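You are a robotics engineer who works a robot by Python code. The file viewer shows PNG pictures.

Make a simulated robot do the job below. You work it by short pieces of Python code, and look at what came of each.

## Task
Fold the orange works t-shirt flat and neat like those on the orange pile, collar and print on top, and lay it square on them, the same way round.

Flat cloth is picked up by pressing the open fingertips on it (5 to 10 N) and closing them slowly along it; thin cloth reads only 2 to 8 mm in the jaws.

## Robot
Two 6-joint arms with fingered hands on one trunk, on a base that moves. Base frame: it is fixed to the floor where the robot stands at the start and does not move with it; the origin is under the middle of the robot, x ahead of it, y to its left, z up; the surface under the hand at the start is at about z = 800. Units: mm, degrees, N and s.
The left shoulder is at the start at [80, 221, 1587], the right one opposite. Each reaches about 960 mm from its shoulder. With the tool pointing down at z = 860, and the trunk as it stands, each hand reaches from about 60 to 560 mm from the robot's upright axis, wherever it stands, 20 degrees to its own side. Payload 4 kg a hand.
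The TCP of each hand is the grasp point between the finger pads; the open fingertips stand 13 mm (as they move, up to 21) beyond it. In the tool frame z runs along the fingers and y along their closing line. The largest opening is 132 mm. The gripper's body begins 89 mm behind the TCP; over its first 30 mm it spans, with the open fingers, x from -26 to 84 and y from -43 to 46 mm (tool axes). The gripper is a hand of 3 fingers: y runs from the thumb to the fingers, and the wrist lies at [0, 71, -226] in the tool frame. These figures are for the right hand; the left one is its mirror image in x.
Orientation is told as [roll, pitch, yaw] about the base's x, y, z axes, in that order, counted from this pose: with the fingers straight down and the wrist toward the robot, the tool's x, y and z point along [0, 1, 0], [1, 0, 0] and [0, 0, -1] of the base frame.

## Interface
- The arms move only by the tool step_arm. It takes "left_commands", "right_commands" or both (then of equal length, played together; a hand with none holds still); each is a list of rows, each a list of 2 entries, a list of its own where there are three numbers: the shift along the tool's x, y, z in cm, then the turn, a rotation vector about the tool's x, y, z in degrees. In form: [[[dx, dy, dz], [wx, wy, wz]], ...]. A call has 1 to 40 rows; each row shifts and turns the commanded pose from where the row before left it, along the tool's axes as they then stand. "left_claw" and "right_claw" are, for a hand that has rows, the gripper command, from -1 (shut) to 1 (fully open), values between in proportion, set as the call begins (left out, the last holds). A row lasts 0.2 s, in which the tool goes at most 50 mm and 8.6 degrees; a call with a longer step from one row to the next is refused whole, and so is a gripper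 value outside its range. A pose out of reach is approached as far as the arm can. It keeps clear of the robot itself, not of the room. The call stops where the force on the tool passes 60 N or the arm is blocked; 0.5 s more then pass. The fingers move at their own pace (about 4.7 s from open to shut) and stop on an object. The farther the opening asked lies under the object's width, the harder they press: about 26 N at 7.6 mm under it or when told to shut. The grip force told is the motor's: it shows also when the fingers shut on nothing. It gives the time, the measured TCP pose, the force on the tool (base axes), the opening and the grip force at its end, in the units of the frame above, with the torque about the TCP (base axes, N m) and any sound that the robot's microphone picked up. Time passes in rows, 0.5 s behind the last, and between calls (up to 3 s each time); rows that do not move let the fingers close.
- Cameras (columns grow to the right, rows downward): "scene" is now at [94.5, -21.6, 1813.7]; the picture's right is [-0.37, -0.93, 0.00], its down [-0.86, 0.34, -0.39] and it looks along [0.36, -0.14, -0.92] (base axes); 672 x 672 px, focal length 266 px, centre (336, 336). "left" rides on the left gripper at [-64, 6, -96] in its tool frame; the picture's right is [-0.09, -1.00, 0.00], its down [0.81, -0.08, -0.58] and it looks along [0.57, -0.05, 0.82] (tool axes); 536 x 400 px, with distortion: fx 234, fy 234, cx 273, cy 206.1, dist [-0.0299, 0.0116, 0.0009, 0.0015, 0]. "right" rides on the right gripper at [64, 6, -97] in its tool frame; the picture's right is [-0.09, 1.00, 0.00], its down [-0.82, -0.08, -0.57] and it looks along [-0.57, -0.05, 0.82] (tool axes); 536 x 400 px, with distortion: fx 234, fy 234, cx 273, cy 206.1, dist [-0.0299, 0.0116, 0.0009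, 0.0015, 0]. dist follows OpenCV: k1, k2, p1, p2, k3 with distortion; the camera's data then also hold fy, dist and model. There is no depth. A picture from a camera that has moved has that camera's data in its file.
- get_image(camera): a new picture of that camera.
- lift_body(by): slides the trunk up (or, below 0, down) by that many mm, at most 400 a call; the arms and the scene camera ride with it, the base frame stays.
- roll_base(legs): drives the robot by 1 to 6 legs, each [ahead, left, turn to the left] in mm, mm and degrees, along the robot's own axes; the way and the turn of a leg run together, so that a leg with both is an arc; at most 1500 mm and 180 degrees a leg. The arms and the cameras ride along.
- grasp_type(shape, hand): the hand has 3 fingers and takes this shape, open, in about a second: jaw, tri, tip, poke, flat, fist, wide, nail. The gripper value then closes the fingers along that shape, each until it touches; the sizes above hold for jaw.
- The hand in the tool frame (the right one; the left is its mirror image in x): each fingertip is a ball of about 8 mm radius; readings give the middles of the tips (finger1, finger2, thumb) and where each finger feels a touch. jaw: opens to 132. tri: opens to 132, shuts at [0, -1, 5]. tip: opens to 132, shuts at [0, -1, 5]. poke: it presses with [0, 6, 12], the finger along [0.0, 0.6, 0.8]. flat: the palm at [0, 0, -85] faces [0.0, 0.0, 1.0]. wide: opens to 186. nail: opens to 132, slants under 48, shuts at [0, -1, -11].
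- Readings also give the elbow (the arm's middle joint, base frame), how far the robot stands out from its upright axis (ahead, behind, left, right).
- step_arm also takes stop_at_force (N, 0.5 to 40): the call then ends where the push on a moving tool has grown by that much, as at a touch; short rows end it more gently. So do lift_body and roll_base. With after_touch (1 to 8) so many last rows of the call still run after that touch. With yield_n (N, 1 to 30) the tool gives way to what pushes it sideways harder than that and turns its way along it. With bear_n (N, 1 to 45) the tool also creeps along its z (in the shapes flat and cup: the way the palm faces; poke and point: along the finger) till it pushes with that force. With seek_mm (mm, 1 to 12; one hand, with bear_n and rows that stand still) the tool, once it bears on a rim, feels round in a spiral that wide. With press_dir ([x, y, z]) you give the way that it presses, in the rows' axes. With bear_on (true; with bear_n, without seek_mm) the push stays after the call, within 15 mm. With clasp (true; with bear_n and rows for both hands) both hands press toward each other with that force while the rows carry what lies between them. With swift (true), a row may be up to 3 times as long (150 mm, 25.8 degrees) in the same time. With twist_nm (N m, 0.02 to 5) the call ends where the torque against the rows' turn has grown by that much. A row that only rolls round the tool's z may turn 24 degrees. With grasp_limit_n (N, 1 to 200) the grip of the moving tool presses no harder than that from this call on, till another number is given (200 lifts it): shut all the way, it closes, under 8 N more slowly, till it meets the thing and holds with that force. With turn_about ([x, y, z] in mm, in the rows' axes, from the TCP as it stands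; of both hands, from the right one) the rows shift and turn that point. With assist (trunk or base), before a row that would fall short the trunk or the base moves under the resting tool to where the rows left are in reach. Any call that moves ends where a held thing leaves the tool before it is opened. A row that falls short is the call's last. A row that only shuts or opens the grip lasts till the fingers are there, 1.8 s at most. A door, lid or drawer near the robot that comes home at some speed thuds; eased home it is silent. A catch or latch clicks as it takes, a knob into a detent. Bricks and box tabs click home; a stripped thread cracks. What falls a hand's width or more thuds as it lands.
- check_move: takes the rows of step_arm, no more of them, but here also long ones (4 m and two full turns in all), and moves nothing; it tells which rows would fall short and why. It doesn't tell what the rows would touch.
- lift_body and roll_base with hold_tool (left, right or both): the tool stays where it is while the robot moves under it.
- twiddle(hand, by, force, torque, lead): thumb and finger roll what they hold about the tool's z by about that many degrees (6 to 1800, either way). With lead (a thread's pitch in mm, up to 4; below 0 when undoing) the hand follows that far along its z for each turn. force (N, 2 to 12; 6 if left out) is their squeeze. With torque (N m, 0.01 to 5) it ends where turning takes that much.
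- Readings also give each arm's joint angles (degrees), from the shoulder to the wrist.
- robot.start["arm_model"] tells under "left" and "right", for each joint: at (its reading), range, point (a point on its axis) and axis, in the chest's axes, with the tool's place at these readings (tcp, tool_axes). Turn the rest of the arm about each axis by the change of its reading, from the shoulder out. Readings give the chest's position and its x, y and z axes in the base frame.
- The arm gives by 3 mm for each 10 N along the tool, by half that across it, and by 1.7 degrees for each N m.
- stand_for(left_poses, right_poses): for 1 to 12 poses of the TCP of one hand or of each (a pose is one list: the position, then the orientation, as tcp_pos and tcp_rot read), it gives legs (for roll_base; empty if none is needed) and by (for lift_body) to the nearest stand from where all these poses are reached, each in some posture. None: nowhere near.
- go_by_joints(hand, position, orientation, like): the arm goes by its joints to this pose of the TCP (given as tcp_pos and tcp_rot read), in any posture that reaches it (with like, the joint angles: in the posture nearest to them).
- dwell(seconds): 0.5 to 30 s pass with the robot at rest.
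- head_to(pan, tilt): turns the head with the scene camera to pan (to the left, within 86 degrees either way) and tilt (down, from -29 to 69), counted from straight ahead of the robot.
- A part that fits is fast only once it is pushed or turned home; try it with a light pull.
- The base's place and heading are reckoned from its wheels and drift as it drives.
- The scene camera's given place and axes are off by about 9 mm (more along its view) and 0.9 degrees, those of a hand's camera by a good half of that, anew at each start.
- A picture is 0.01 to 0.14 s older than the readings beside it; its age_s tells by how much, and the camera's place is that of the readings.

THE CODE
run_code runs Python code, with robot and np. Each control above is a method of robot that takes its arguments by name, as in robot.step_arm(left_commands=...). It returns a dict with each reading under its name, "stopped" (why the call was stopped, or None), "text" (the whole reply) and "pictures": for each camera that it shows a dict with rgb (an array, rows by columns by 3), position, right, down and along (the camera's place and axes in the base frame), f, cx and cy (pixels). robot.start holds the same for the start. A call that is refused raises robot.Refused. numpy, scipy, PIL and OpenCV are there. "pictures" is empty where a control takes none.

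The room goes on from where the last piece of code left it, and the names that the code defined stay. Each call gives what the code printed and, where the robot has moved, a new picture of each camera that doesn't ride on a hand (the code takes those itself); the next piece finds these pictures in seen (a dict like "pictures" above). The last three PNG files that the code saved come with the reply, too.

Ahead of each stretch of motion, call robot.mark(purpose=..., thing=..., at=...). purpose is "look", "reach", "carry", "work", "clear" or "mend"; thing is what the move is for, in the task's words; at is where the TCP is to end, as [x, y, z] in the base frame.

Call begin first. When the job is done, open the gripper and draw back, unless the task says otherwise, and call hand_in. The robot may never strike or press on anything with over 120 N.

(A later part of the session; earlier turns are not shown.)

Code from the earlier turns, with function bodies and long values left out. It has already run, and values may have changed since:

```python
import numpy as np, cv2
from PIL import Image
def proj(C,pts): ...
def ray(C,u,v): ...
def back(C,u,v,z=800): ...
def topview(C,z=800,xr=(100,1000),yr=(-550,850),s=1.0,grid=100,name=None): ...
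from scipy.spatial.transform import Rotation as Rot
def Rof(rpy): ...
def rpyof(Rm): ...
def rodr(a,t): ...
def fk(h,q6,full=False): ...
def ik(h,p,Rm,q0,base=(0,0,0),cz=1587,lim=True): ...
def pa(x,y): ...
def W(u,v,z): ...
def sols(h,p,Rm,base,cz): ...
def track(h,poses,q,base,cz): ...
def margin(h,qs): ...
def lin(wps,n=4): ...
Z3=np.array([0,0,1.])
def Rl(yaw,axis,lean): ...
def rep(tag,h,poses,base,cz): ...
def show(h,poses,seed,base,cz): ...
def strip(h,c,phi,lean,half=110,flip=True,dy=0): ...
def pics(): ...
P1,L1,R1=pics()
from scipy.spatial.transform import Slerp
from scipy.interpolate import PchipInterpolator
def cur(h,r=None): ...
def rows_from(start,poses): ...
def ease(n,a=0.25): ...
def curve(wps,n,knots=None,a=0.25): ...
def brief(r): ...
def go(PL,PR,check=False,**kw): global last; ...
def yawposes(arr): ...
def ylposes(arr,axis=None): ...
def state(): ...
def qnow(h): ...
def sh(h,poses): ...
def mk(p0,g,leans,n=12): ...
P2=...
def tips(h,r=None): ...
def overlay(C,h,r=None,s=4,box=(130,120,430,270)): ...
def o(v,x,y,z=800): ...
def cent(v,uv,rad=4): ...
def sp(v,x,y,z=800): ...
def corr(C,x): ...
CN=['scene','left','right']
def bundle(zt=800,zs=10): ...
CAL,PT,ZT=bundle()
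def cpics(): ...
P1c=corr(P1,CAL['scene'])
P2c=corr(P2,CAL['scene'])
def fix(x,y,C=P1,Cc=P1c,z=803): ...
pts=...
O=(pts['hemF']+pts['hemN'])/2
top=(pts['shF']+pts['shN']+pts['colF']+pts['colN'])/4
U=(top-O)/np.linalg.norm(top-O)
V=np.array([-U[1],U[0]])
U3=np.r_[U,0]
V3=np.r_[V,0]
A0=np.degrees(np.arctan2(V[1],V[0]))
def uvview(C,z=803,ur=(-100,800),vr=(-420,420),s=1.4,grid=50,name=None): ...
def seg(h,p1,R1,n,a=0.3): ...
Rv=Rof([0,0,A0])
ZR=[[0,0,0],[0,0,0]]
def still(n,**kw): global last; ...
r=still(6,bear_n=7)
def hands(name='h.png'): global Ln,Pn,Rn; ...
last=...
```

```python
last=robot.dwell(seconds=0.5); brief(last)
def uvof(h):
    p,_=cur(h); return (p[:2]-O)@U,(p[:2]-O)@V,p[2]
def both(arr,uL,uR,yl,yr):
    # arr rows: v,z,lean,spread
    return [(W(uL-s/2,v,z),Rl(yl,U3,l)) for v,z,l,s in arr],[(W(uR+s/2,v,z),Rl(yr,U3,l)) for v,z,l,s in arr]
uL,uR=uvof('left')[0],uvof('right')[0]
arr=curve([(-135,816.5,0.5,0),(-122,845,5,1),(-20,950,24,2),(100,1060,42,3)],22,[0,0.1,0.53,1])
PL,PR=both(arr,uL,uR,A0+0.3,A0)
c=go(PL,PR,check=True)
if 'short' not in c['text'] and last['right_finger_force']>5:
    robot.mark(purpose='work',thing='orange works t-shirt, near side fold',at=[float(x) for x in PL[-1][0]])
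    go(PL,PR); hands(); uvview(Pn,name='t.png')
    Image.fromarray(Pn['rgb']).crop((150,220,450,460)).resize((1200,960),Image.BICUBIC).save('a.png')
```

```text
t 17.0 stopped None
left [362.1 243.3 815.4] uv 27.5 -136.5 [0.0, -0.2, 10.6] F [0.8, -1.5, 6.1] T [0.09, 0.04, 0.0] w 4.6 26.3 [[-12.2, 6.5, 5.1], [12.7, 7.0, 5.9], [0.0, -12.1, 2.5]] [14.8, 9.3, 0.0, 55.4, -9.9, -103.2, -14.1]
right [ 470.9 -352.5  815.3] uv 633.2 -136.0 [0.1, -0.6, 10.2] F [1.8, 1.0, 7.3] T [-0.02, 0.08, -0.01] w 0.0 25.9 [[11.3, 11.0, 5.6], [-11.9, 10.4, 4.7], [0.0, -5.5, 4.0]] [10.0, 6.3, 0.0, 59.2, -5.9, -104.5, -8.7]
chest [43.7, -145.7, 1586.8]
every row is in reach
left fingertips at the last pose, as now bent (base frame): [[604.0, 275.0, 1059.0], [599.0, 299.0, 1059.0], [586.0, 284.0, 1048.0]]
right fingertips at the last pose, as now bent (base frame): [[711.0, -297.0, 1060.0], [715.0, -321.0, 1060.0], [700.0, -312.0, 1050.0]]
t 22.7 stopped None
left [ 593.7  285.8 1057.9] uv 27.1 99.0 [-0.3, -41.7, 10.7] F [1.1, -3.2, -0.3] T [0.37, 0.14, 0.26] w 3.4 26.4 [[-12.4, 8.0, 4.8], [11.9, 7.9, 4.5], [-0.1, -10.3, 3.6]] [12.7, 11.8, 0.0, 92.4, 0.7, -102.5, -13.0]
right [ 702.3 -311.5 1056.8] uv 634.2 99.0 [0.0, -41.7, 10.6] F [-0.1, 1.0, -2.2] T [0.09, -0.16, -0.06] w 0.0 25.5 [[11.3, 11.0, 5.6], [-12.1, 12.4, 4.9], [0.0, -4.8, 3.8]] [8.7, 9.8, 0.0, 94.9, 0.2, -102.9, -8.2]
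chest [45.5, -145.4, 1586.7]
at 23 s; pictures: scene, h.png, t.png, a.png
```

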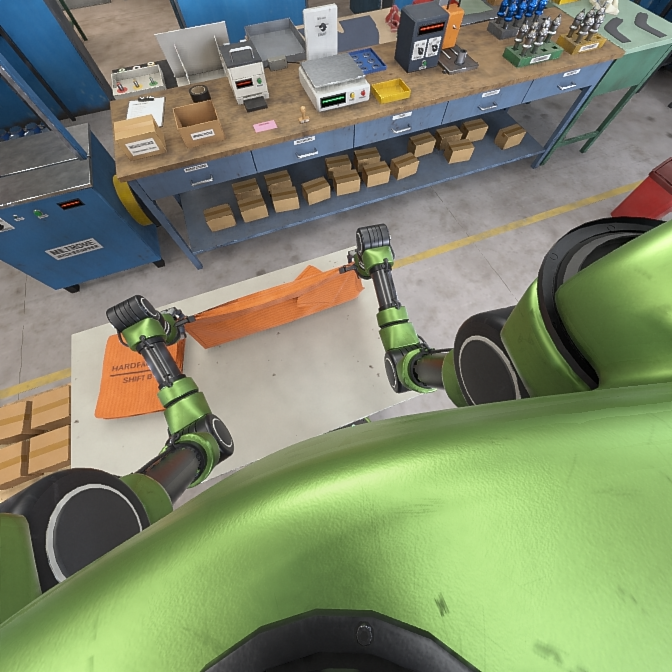

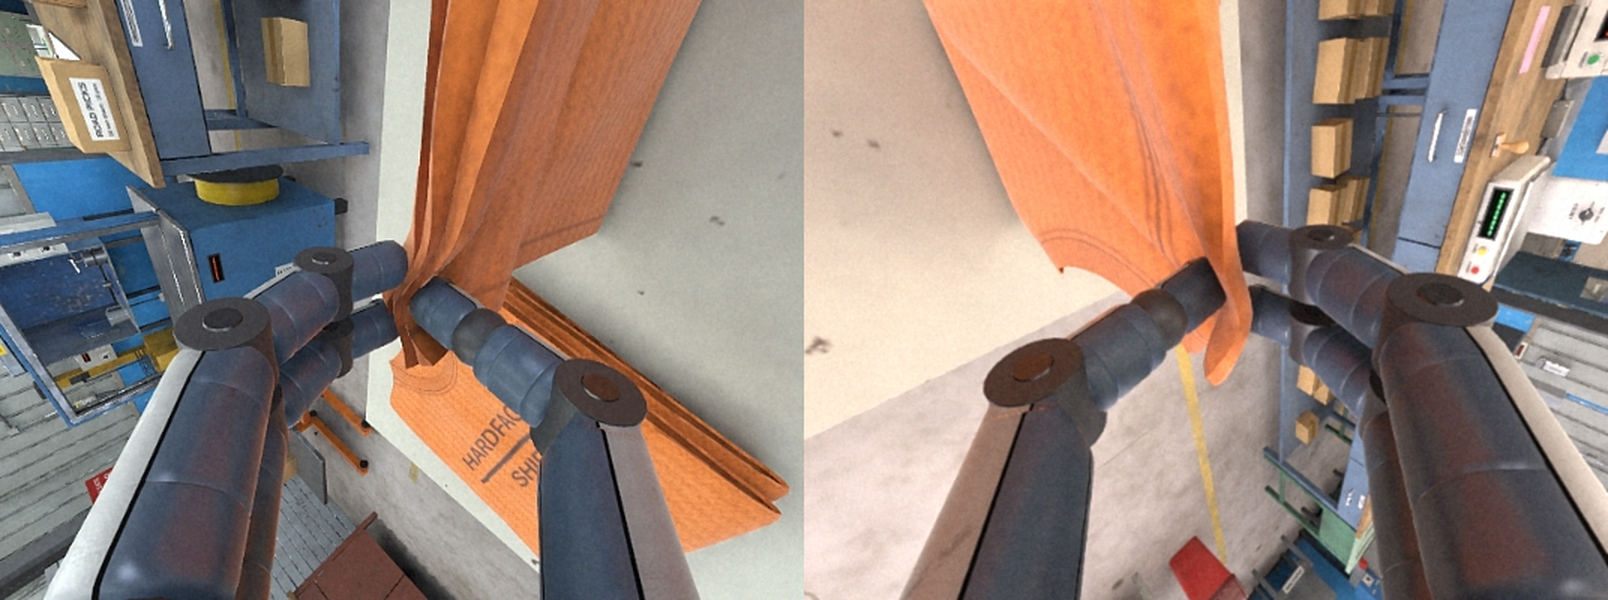

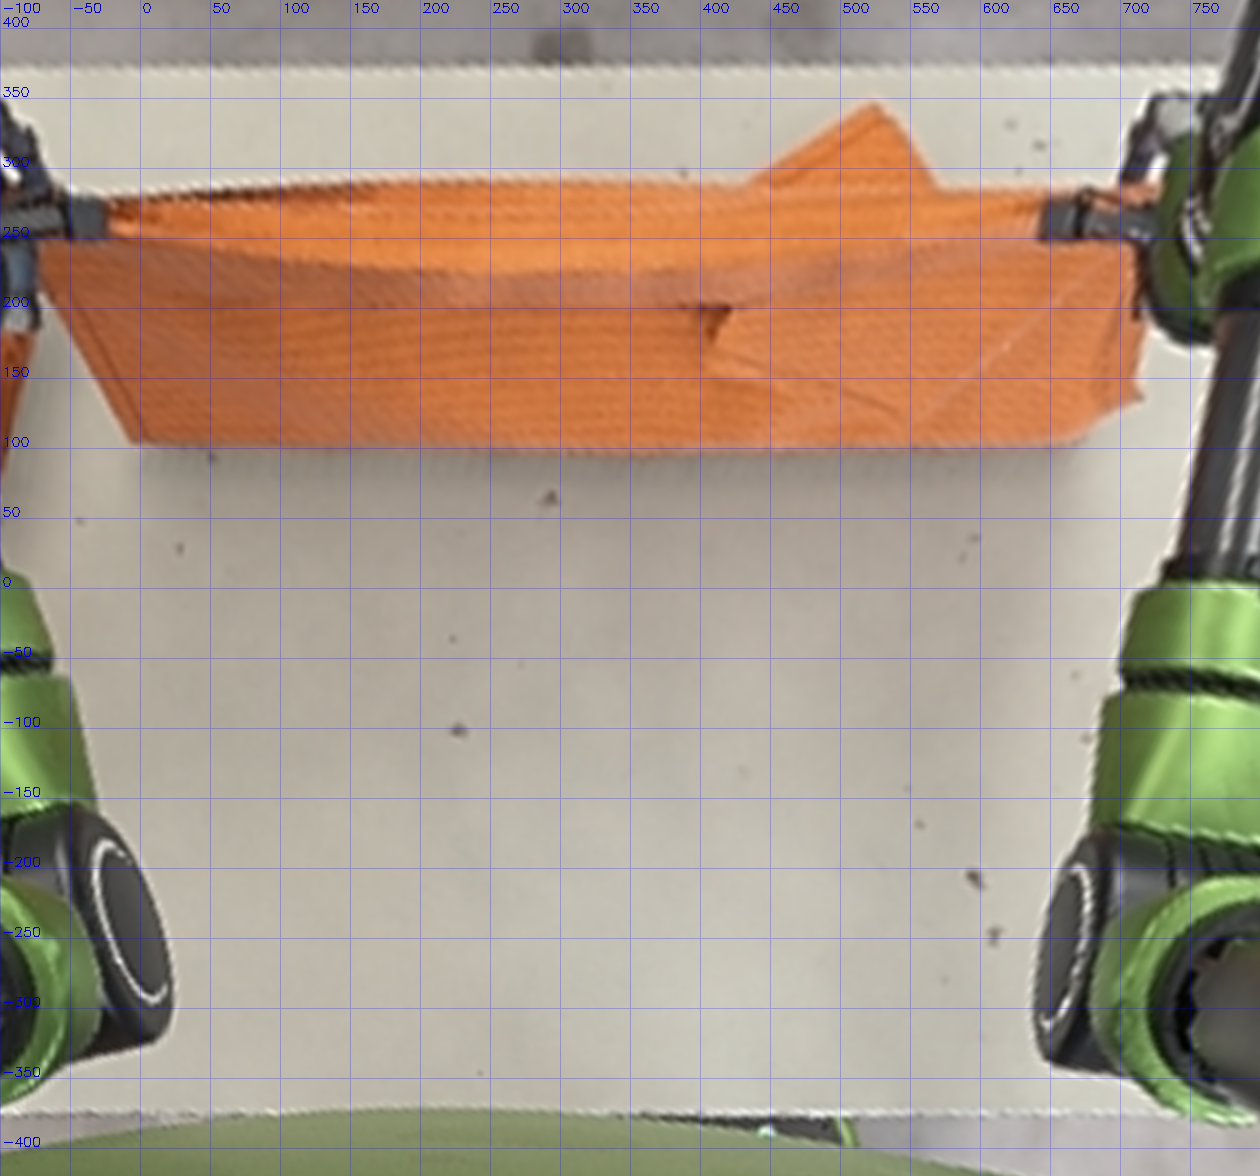

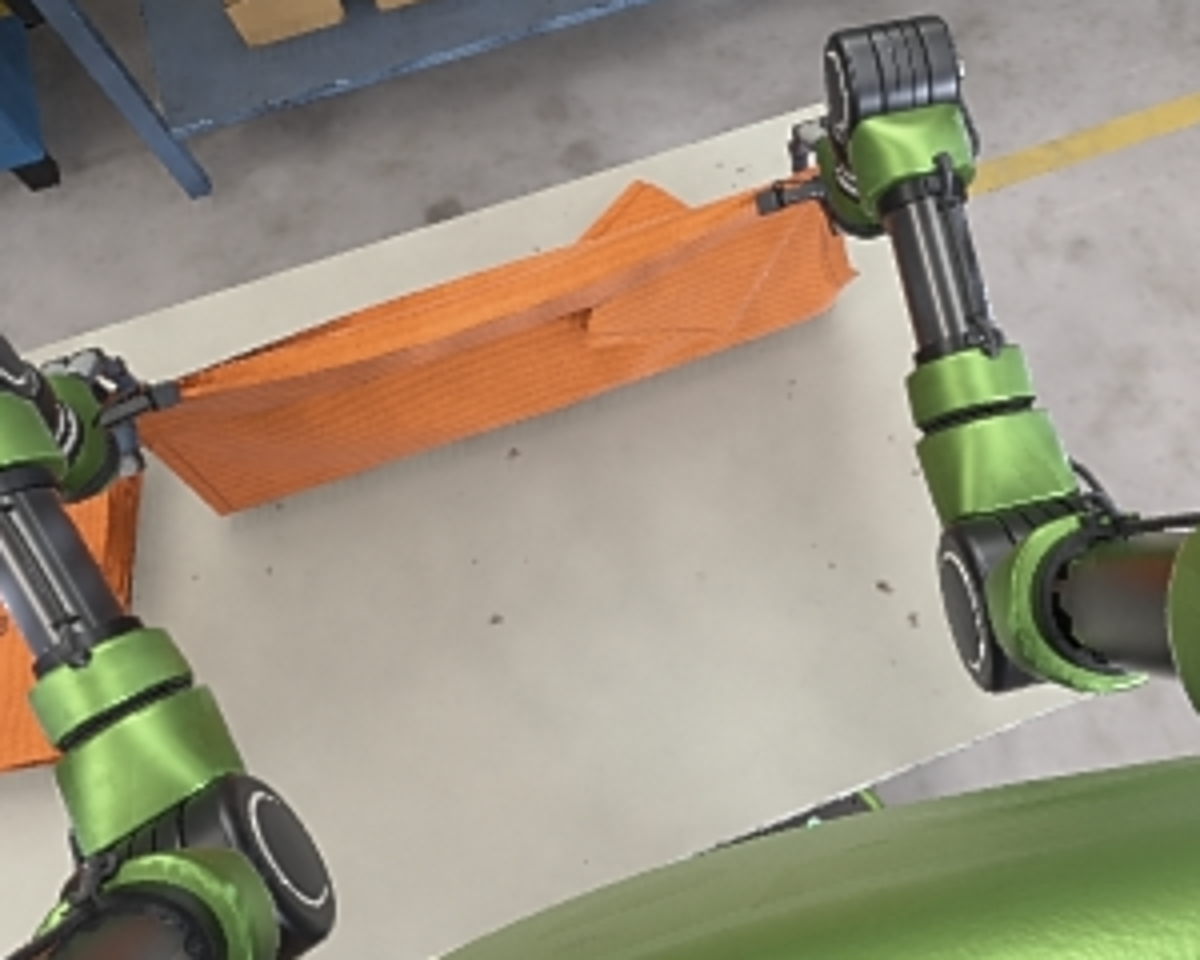

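```python
wp=[(99,1057.5,42,3),(40,1027,41,3),(-10,990,40,3),(-60,937,39,3),(-120,886,38,3),(-175,842,37,3),(-207,824,36,3)]
arr=curve(wp,27,a=0.2)
PL,PR=both(arr,uL,uR,A0+0.3,A0)
c=go(PL,PR,check=True)
if 'short' not in c['text']:
    robot.mark(purpose='work',thing='orange works t-shirt, near side fold',at=[float(x) for x in PL[-1][0]])
    go(PL,PR); hands(); uvview(Pn,name='t.png')
```

```text
every row is in reach
left fingertips at the last pose, as now bent (base frame): [[304.0, 223.0, 824.0], [300.0, 247.0, 824.0], [287.0, 232.0, 815.0]]
right fingertips at the last pose, as now bent (base frame): [[411.0, -352.0, 826.0], [416.0, -376.0, 827.0], [399.0, -366.0, 818.0]]
t 29.8 stopped None
left [292.1 233.3 822.8] uv 24.8 -207.1 [-0.1, -36.1, 10.2] F [1.5, -2.5, 1.2] T [0.32, 0.17, 0.21] w 3.4 26.2 [[-12.4, 8.0, 4.8], [11.9, 7.9, 4.5], [-0.1, -10.3, 3.6]] [33.0, -21.5, 0.0, 86.8, -2.3, -68.6, -33.0]
right [ 404.  -365.4  825.4] uv 633.9 -204.1 [-0.2, -35.9, 10.4] F [1.5, 1.3, -0.4] T [0.02, 0.15, -0.05] w 0.0 26.0 [[11.3, 11.0, 5.6], [-12.1, 12.4, 4.9], [0.0, -4.8, 3.8]] [21.3, -24.8, 0.0, 89.5, -1.7, -68.4, -19.8]
chest [42.3, -146.1, 1586.8]
at 30 s; pictures: scene, h.png, t.png
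```

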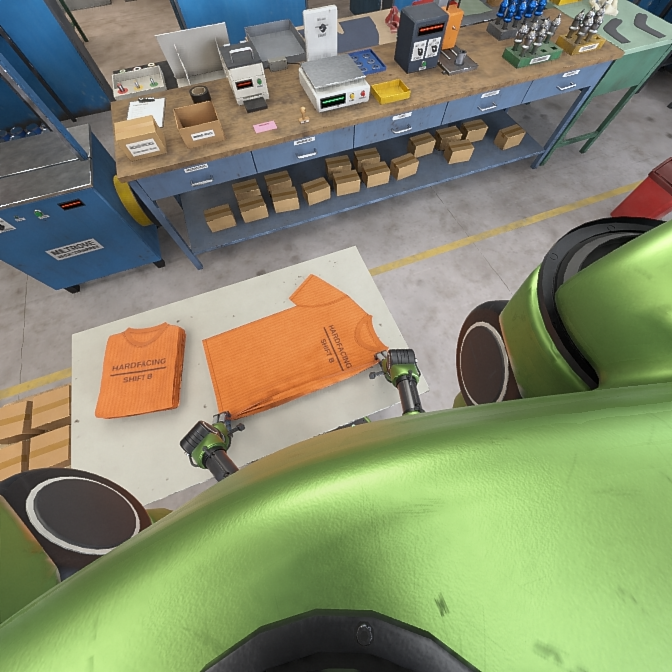

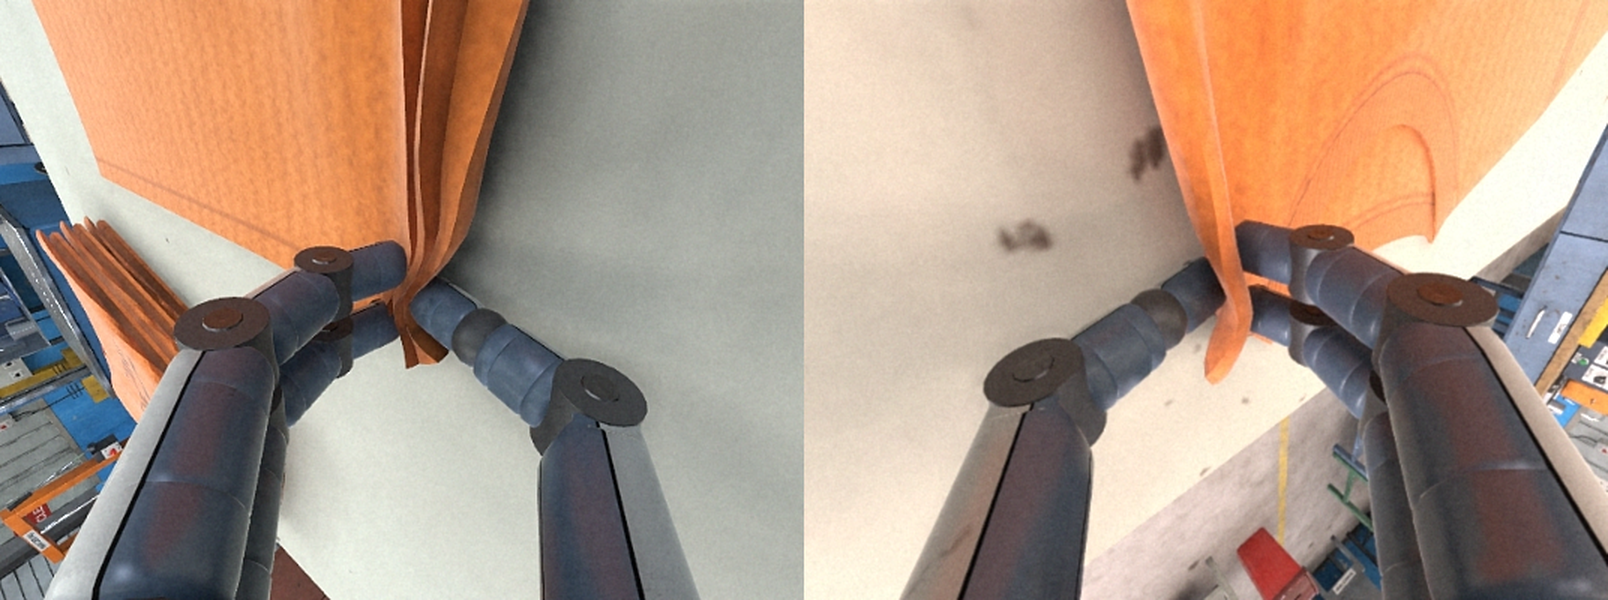

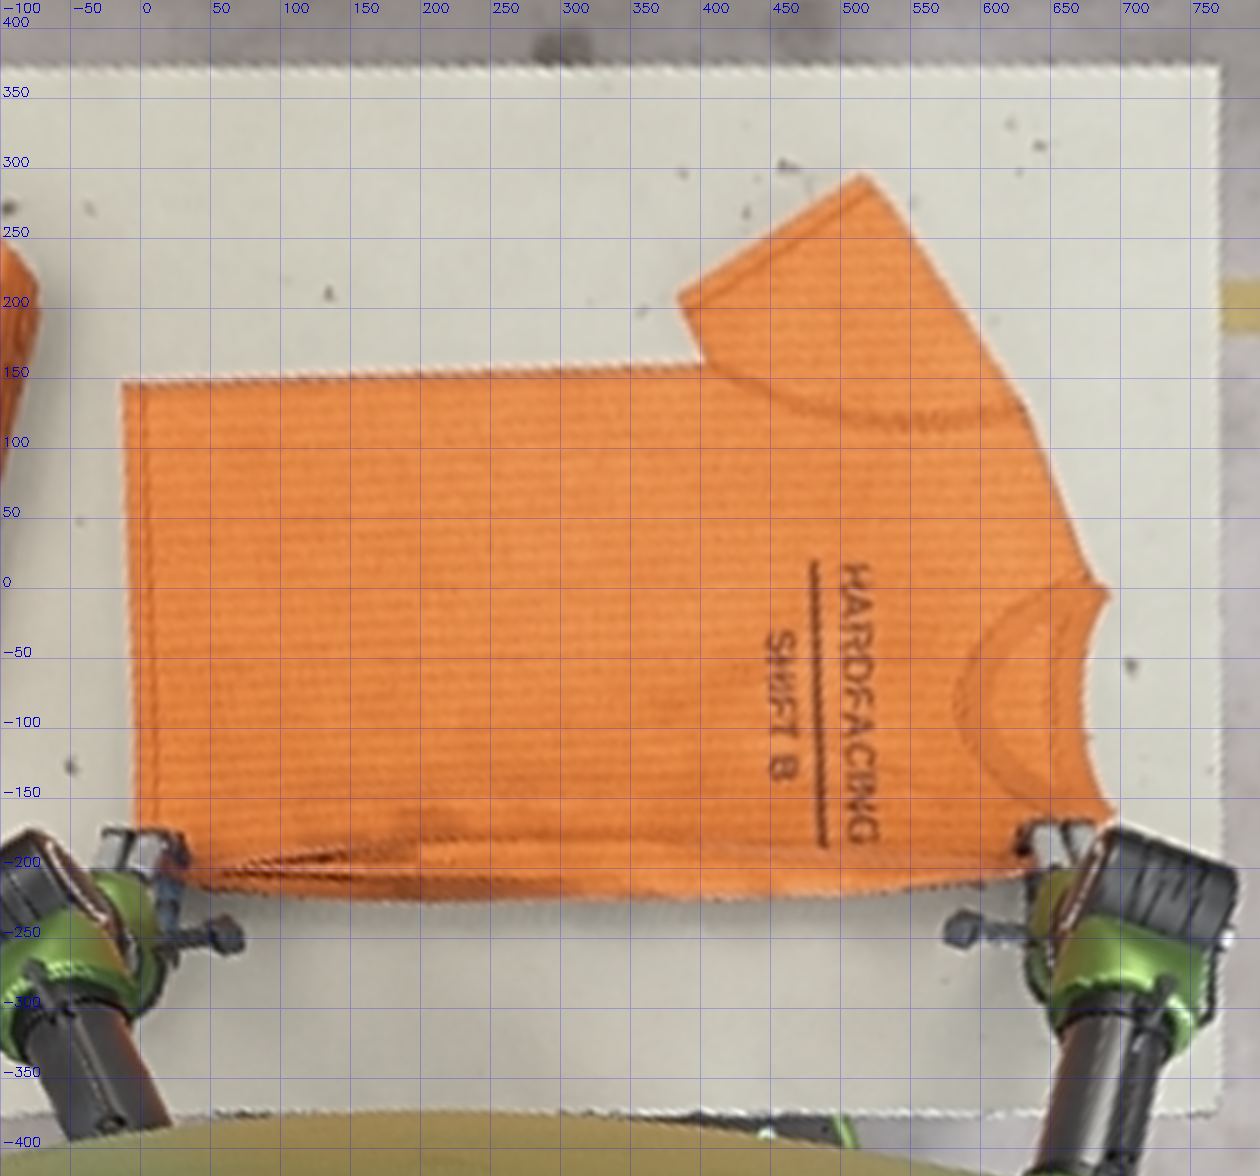

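```python
def release(out,dz,claw=-0.4,nopen=6,back_=(38,45),nb=5,check=False):
    PP=[]
    for h in ('left','right'):
        p,Rm=cur(h); o_=np.array(out,float)
        a=[(p+Z3*dz*(i+1)/nopen+o_*3*(i+1)/nopen,Rm) for i in range(nopen)]
        p1=a[-1][0]
        a+=[(p1+t*(o_*back_[0]+Z3*back_[1]),Rm) for t in ease(nb,0.3)]
        PP.append(a)
    if check: return go(PP[0],PP[1],check=True)
    return go(PP[0],PP[1],left_claw=claw,right_claw=claw)
c=release(-V3,8,check=True)
if 'short' not in c['text']:
    robot.mark(purpose='clear',thing='orange works t-shirt, near side fold',at=[float(x) for x in W(25,-248,876)])
    release(-V3,8); hands(); uvview(Pn,name='t.png')
```

```text
left hand would fall short: row 9, 10, 11 (row 9: the arm would meet the robot's body; short by 9.0 mm and 0.0 degrees; no clear posture reaches the last pose from here; it does with the base 100.0 mm ahead and 0.0 to the left; it does with the tool turned by [-3.0, 15.0, 0.0] degrees about the base axes; with assist the robot looks for a place from which the rows are in reach)
right hand would fall short: row 7, 8, 9, 10, 11 (row 7: the arm would meet the robot's body; short by 5.0 mm and 0.0 degrees; no clear posture reaches the last pose from here; it does with the base 100.0 mm ahead and 0.0 to the left; it does with the tool turned by [-3.0, 15.0, 0.0] degrees about the base axes; with assist the robot looks for a place from which the rows are in reach)
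left fingertips at the last pose, as now bent (base frame): [[264.0, 216.0, 877.0], [260.0, 240.0, 877.0], [246.0, 225.0, 868.0]]
right fingertips at the last pose, as now bent (base frame): [[374.0, -359.0, 881.0], [379.0, -382.0, 881.0], [362.0, -373.0, 872.0]]
at 30 s; pictures: scene
```

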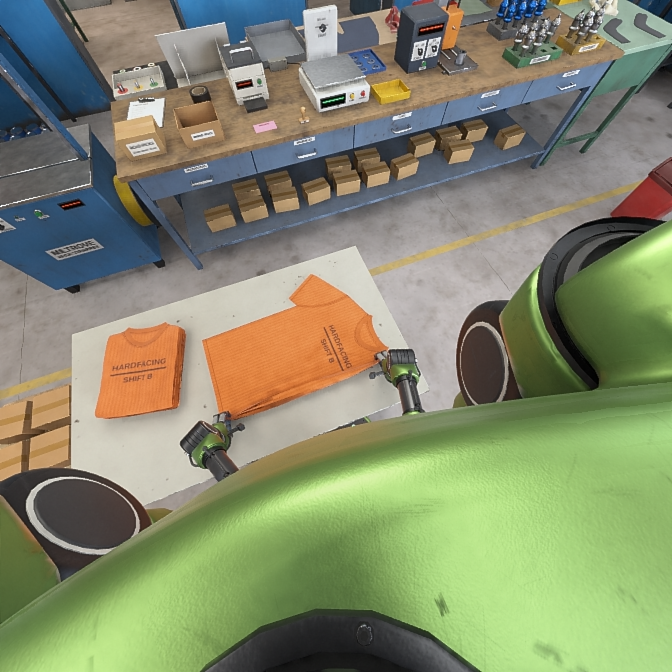

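```python
def release(out,axis,dz,dl,claw=-0.3,nopen=6,back_=(36,40),nb=5,check=False,dl0=3):
    PP=[]
    for h in ('left','right'):
        p,Rm=cur(h); o_=np.array(out,float); s=np.sign(dl)
        a=[(p+Z3*dz*(i+1)/nopen+o_*3*(i+1)/nopen,rodr(axis,np.radians(s*dl0*(i+1)/nopen))@Rm) for i in range(nopen)]
        p1,Rm=a[-1]
        a+=[(p1+t*o_*back_[0]+t**1.5*Z3*back_[1],rodr(axis,np.radians(dl*t))@Rm) for t in ease(nb,0.3)]
        PP.append(a)
    if check: return go(PP[0],PP[1],check=True)
    return go(PP[0],PP[1],left_claw=claw,right_claw=claw)
c=release(-V3,U3,8,-14,check=True)
if 'short' not in c['text']:
    robot.mark(purpose='clear',thing='orange works t-shirt, near side fold',at=[float(x) for x in W(25,-246,871)])
    release(-V3,U3,8,-14); hands(); uvview(Pn,name='t.png')
```

```text
every row is in reach
left fingertips at the last pose, as now bent (base frame): [[265.0, 216.0, 869.0], [261.0, 240.0, 869.0], [246.0, 225.0, 865.0]]
right fingertips at the last pose, as now bent (base frame): [[376.0, -358.0, 872.0], [381.0, -382.0, 873.0], [363.0, -373.0, 868.0]]
t 32.5 stopped None
left [254.  226.7 870.5] uv 24.5 -245.8 [-0.3, -19.3, 10.4] F [0.4, -0.9, -0.1] T [0.19, 0.06, 0.04] w 47.4 0.0 [[-12.0, 30.8, 5.4], [12.3, 32.0, 4.8], [-0.1, -32.4, 4.0]] [29.0, -21.9, 0.0, 98.2, -9.9, -94.5, -29.0]
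right [ 366.1 -371.8  873.3] uv 633.4 -242.5 [-0.1, -19.1, 10.3] F [0.8, -0.2, -0.6] T [0.08, 0.1, -0.03] w 46.9 0.1 [[12.1, 31.0, 5.2], [-11.7, 32.1, 4.8], [0.1, -32.7, 4.0]] [18.3, -25.0, 0.0, 100.7, -6.3, -95.7, -17.1]
chest [42.4, -146.1, 1586.7]
at 33 s; pictures: scene, h.png, t.png
```

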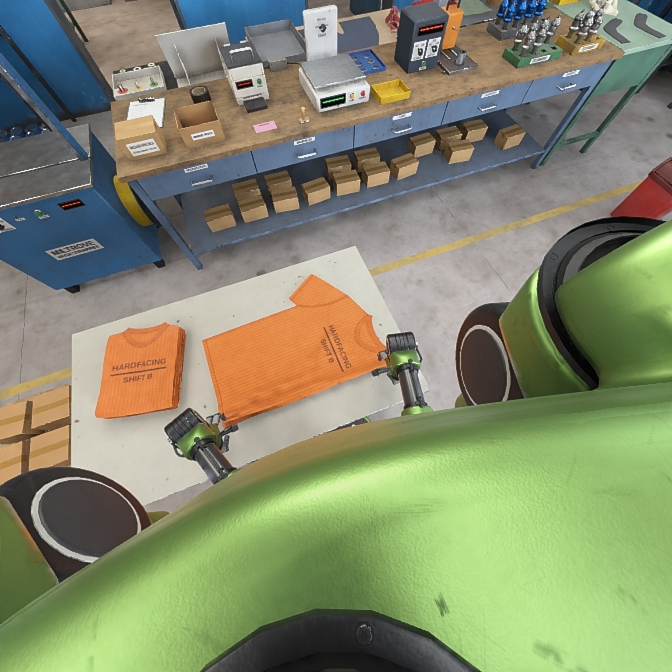

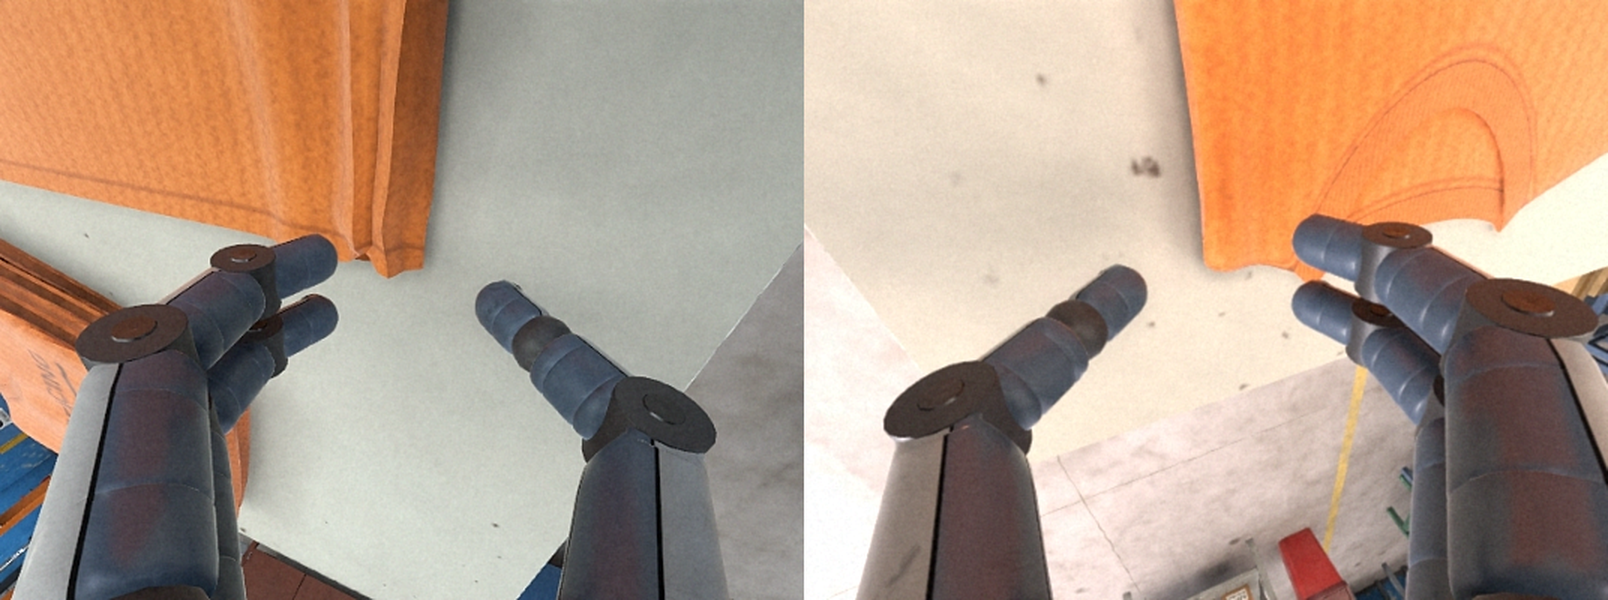

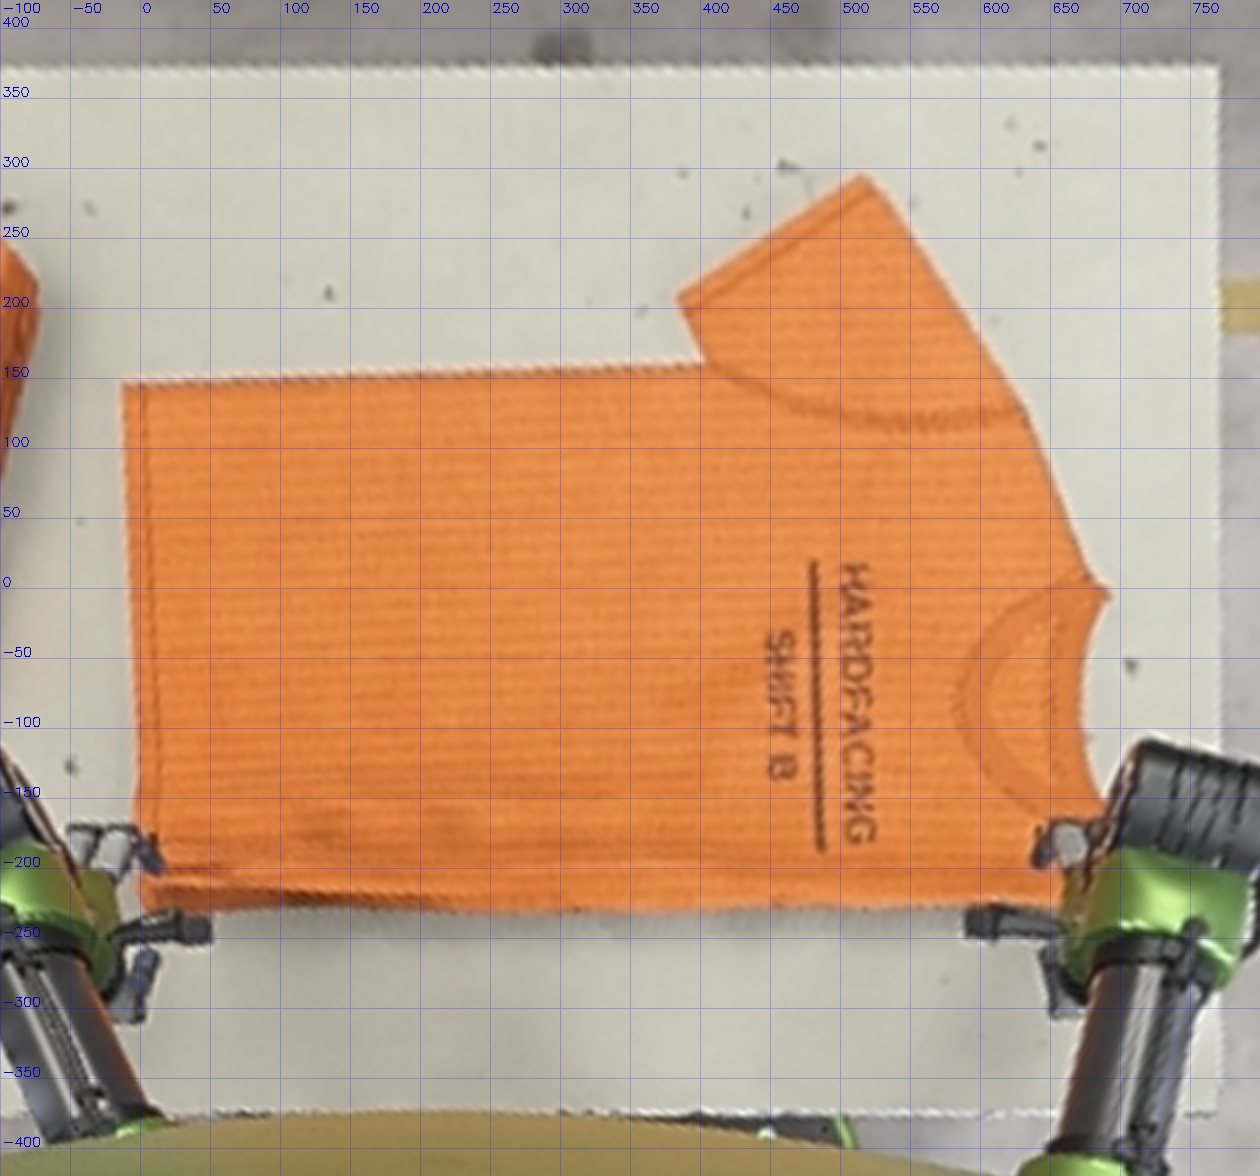

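```python
YL,YR=A0+173,A0-173
gl=W(20,30,850); gr=W(622,49,850)
def turnpath(dz,n=27):
    out=[]
    for h,g,y1 in (('left',gl,YL),('right',gr,YR)):
        p0,_=cur(h); g=g+Z3*dz
        pos=curve([p0,(p0+g)/2+Z3*(-5),g],n,[0,0.5,1],a=0.2)
        e=ease(n,0.12); le=PchipInterpolator([0,0.35,1],[19,15,0])(np.clip(e,0,1))
        out.append([(p,Rl(A0+(y1-A0)*t,U3,l)) for p,t,l in zip(pos,e,le)])
    return out
for dz in (80,):
    PL,PR=turnpath(dz)
    sh('left',PL[::3]); 
    far=[(30,815,0),(-60,910,-3),(-150,990,-6),(-235,1062,-10),(-150,990,-14),(-85,925,-18),(-25,875,-23),(37,824,-28),(70,870,-12)]
    FL=[(W(20,v,z+dz),Rl(YL,U3,l)) for v,z,l in far]; FR=[(W(622,v,z+dz),Rl(YR,U3,l)) for v,z,l in far]
    b,cz=state(); show('left',FL,[12,15,65,24,-46,141],b,cz); show('right',FR,[12,15,65,24,-46,141],b,cz)
    go(PL+FL,PR+FR,check=True)
```

```text
[255. 227. 871.] [ 29. -21.  98. -10. -95. -28.] 0
    [273. 230. 873.] [  31.  -18.   95.   -1. -101.  -16.] 0
    [308. 237. 879.] [  32.  -12.   91.   12. -105.    4.] 0
    [345. 245. 886.] [  32.   -7.   87.   26. -104.   25.] 0
    [383. 252. 894.] [ 31.  -4.  84.  37. -97.  46.] 0
    [421. 260. 902.] [ 29.  -2.  82.  44. -86.  66.] 0
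    [458. 267. 912.] [ 26.   1.  81.  45. -73.  88.] 0
    [496. 275. 922.] [ 21.   4.  80.  38. -60. 113.] 0
    [520. 280. 929.] [ 17.   7.  78.  24. -51. 141.] 0
    [525. 280. 895.] [ 16.   9.  70.  22. -44. 145.] 0
    [436. 264. 990.] [ 20.  -5. 102.  18. -65. 150.] 0
    [ 347.  248. 1070.] [ 25. -14. 125.  18. -82. 150.] 0
    [ 264.  233. 1142.] [  33.  -19.  142.   20. -100.  147.] 0
    [ 347.  248. 1070.] [ 23.  -9. 121.  14. -90. 153.] 0
    [ 411.  260. 1005.] [ 18.   0. 100.  11. -82. 156.] 0
    [470. 271. 955.] [ 15.  13.  77.   9. -75. 158.] 0
    [531. 282. 904.] [ 12.  33.  36.   8. -59. 158.] 0
    [564. 288. 950.] [ 13.  21.  64.  13. -60. 156.] 0
    [ 632. -312.  895.] [  9.   6.  74.  14. -42. 158.] 0
    [ 544. -328.  990.] [ 10.  -8. 106.  12. -63. 161.] 0
    [ 455. -344. 1070.] [ 13. -18. 128.  12. -78. 161.] 0
    [ 371. -359. 1142.] [ 18. -25. 146.  13. -94. 160.] 0
    [ 455. -344. 1070.] [ 12. -13. 125.   9. -88. 164.] 0
    [ 519. -332. 1005.] [ 10.  -2. 104.   8. -81. 165.] 0
    [ 578. -322.  955.] [  8.  10.  81.   7. -75. 166.] 0
    [ 639. -311.  904.] [  7.  28.  44.   6. -61. 165.] 0
    [ 672. -305.  950.] [  7.  18.  68.   9. -60. 164.] 0
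every row is in reach
left fingertips at the last pose, as now bent (base frame): [[532.0, 298.0, 951.0], [533.0, 274.0, 952.0], [595.0, 289.0, 940.0]]
right fingertips at the last pose, as now bent (base frame): [[645.0, -326.0, 952.0], [637.0, -304.0, 953.0], [700.0, -297.0, 940.0]]
at 33 s; pictures: scene
```

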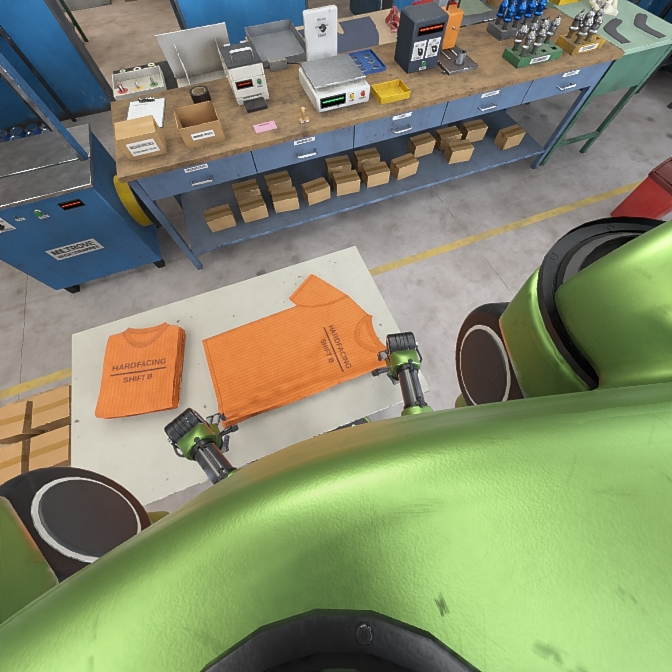

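```python
robot.mark(purpose='reach',thing='orange works t-shirt, far side fold line',at=[float(x) for x in W(20,30,815)])
go(PL,PR,left_claw=-0.25,right_claw=-0.25)
last=robot.lift_body(by=-80); brief(last)
hands(); uvview(Pn,name='t.png')
a=uvview(Ln,ur=(-100,200),vr=(-150,200),s=2.4); b=uvview(Rn,ur=(480,780),vr=(-150,200),s=2.4)
Image.fromarray(np.hstack([a,b])).save('a.png')
```

```text
t 39.2 stopped None
left [524.6 280.5 929.7] uv 20.0 30.1 [-0.1, 0.0, -176.6] F [-0.1, -0.1, 0.0] T [0.01, 0.0, 0.0] w 49.5 0.0 [[-11.5, 33.7, 5.2], [12.3, 32.0, 4.8], [-0.1, -34.1, 4.2]] [15.9, 6.6, 0.0, 79.4, 19.5, -49.9, 148.7]
right [ 650.6 -309.4  930.2] uv 622.9 48.5 [0.0, 0.3, -162.8] F [0.3, 0.5, -0.1] T [-0.07, 0.05, -0.02] w 49.5 0.1 [[12.1, 33.5, 5.6], [-11.7, 32.1, 4.8], [-0.3, -34.3, 4.1]] [8.7, 6.3, 0.0, 79.7, 13.2, -47.4, 159.5]
chest [45.0, -145.4, 1586.7]
t 40.8 stopped None
left [525.1 280.6 850.7] uv 20.0 30.6 [-0.1, 0.0, -176.6] F [0.6, -1.1, -0.3] T [0.18, 0.1, 0.04] w 49.5 0.1 [[-11.5, 33.7, 5.2], [12.3, 32.0, 4.8], [-0.1, -34.1, 4.2]] [15.9, 6.6, 0.0, 79.4, 19.5, -50.0, 148.7]
right [ 650.4 -309.2  851.3] uv 622.7 48.4 [0.0, 0.2, -162.8] F [0.7, 0.4, -0.6] T [-0.08, 0.1, -0.02] w 49.5 0.0 [[12.1, 33.5, 5.6], [-11.7, 32.1, 4.8], [-0.3, -34.3, 4.1]] [8.7, 6.3, 0.0, 79.8, 13.1, -47.5, 159.6]
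chest [45.0, -145.4, 1507.1]
at 41 s; pictures: scene, h.png, t.png, a.png
```

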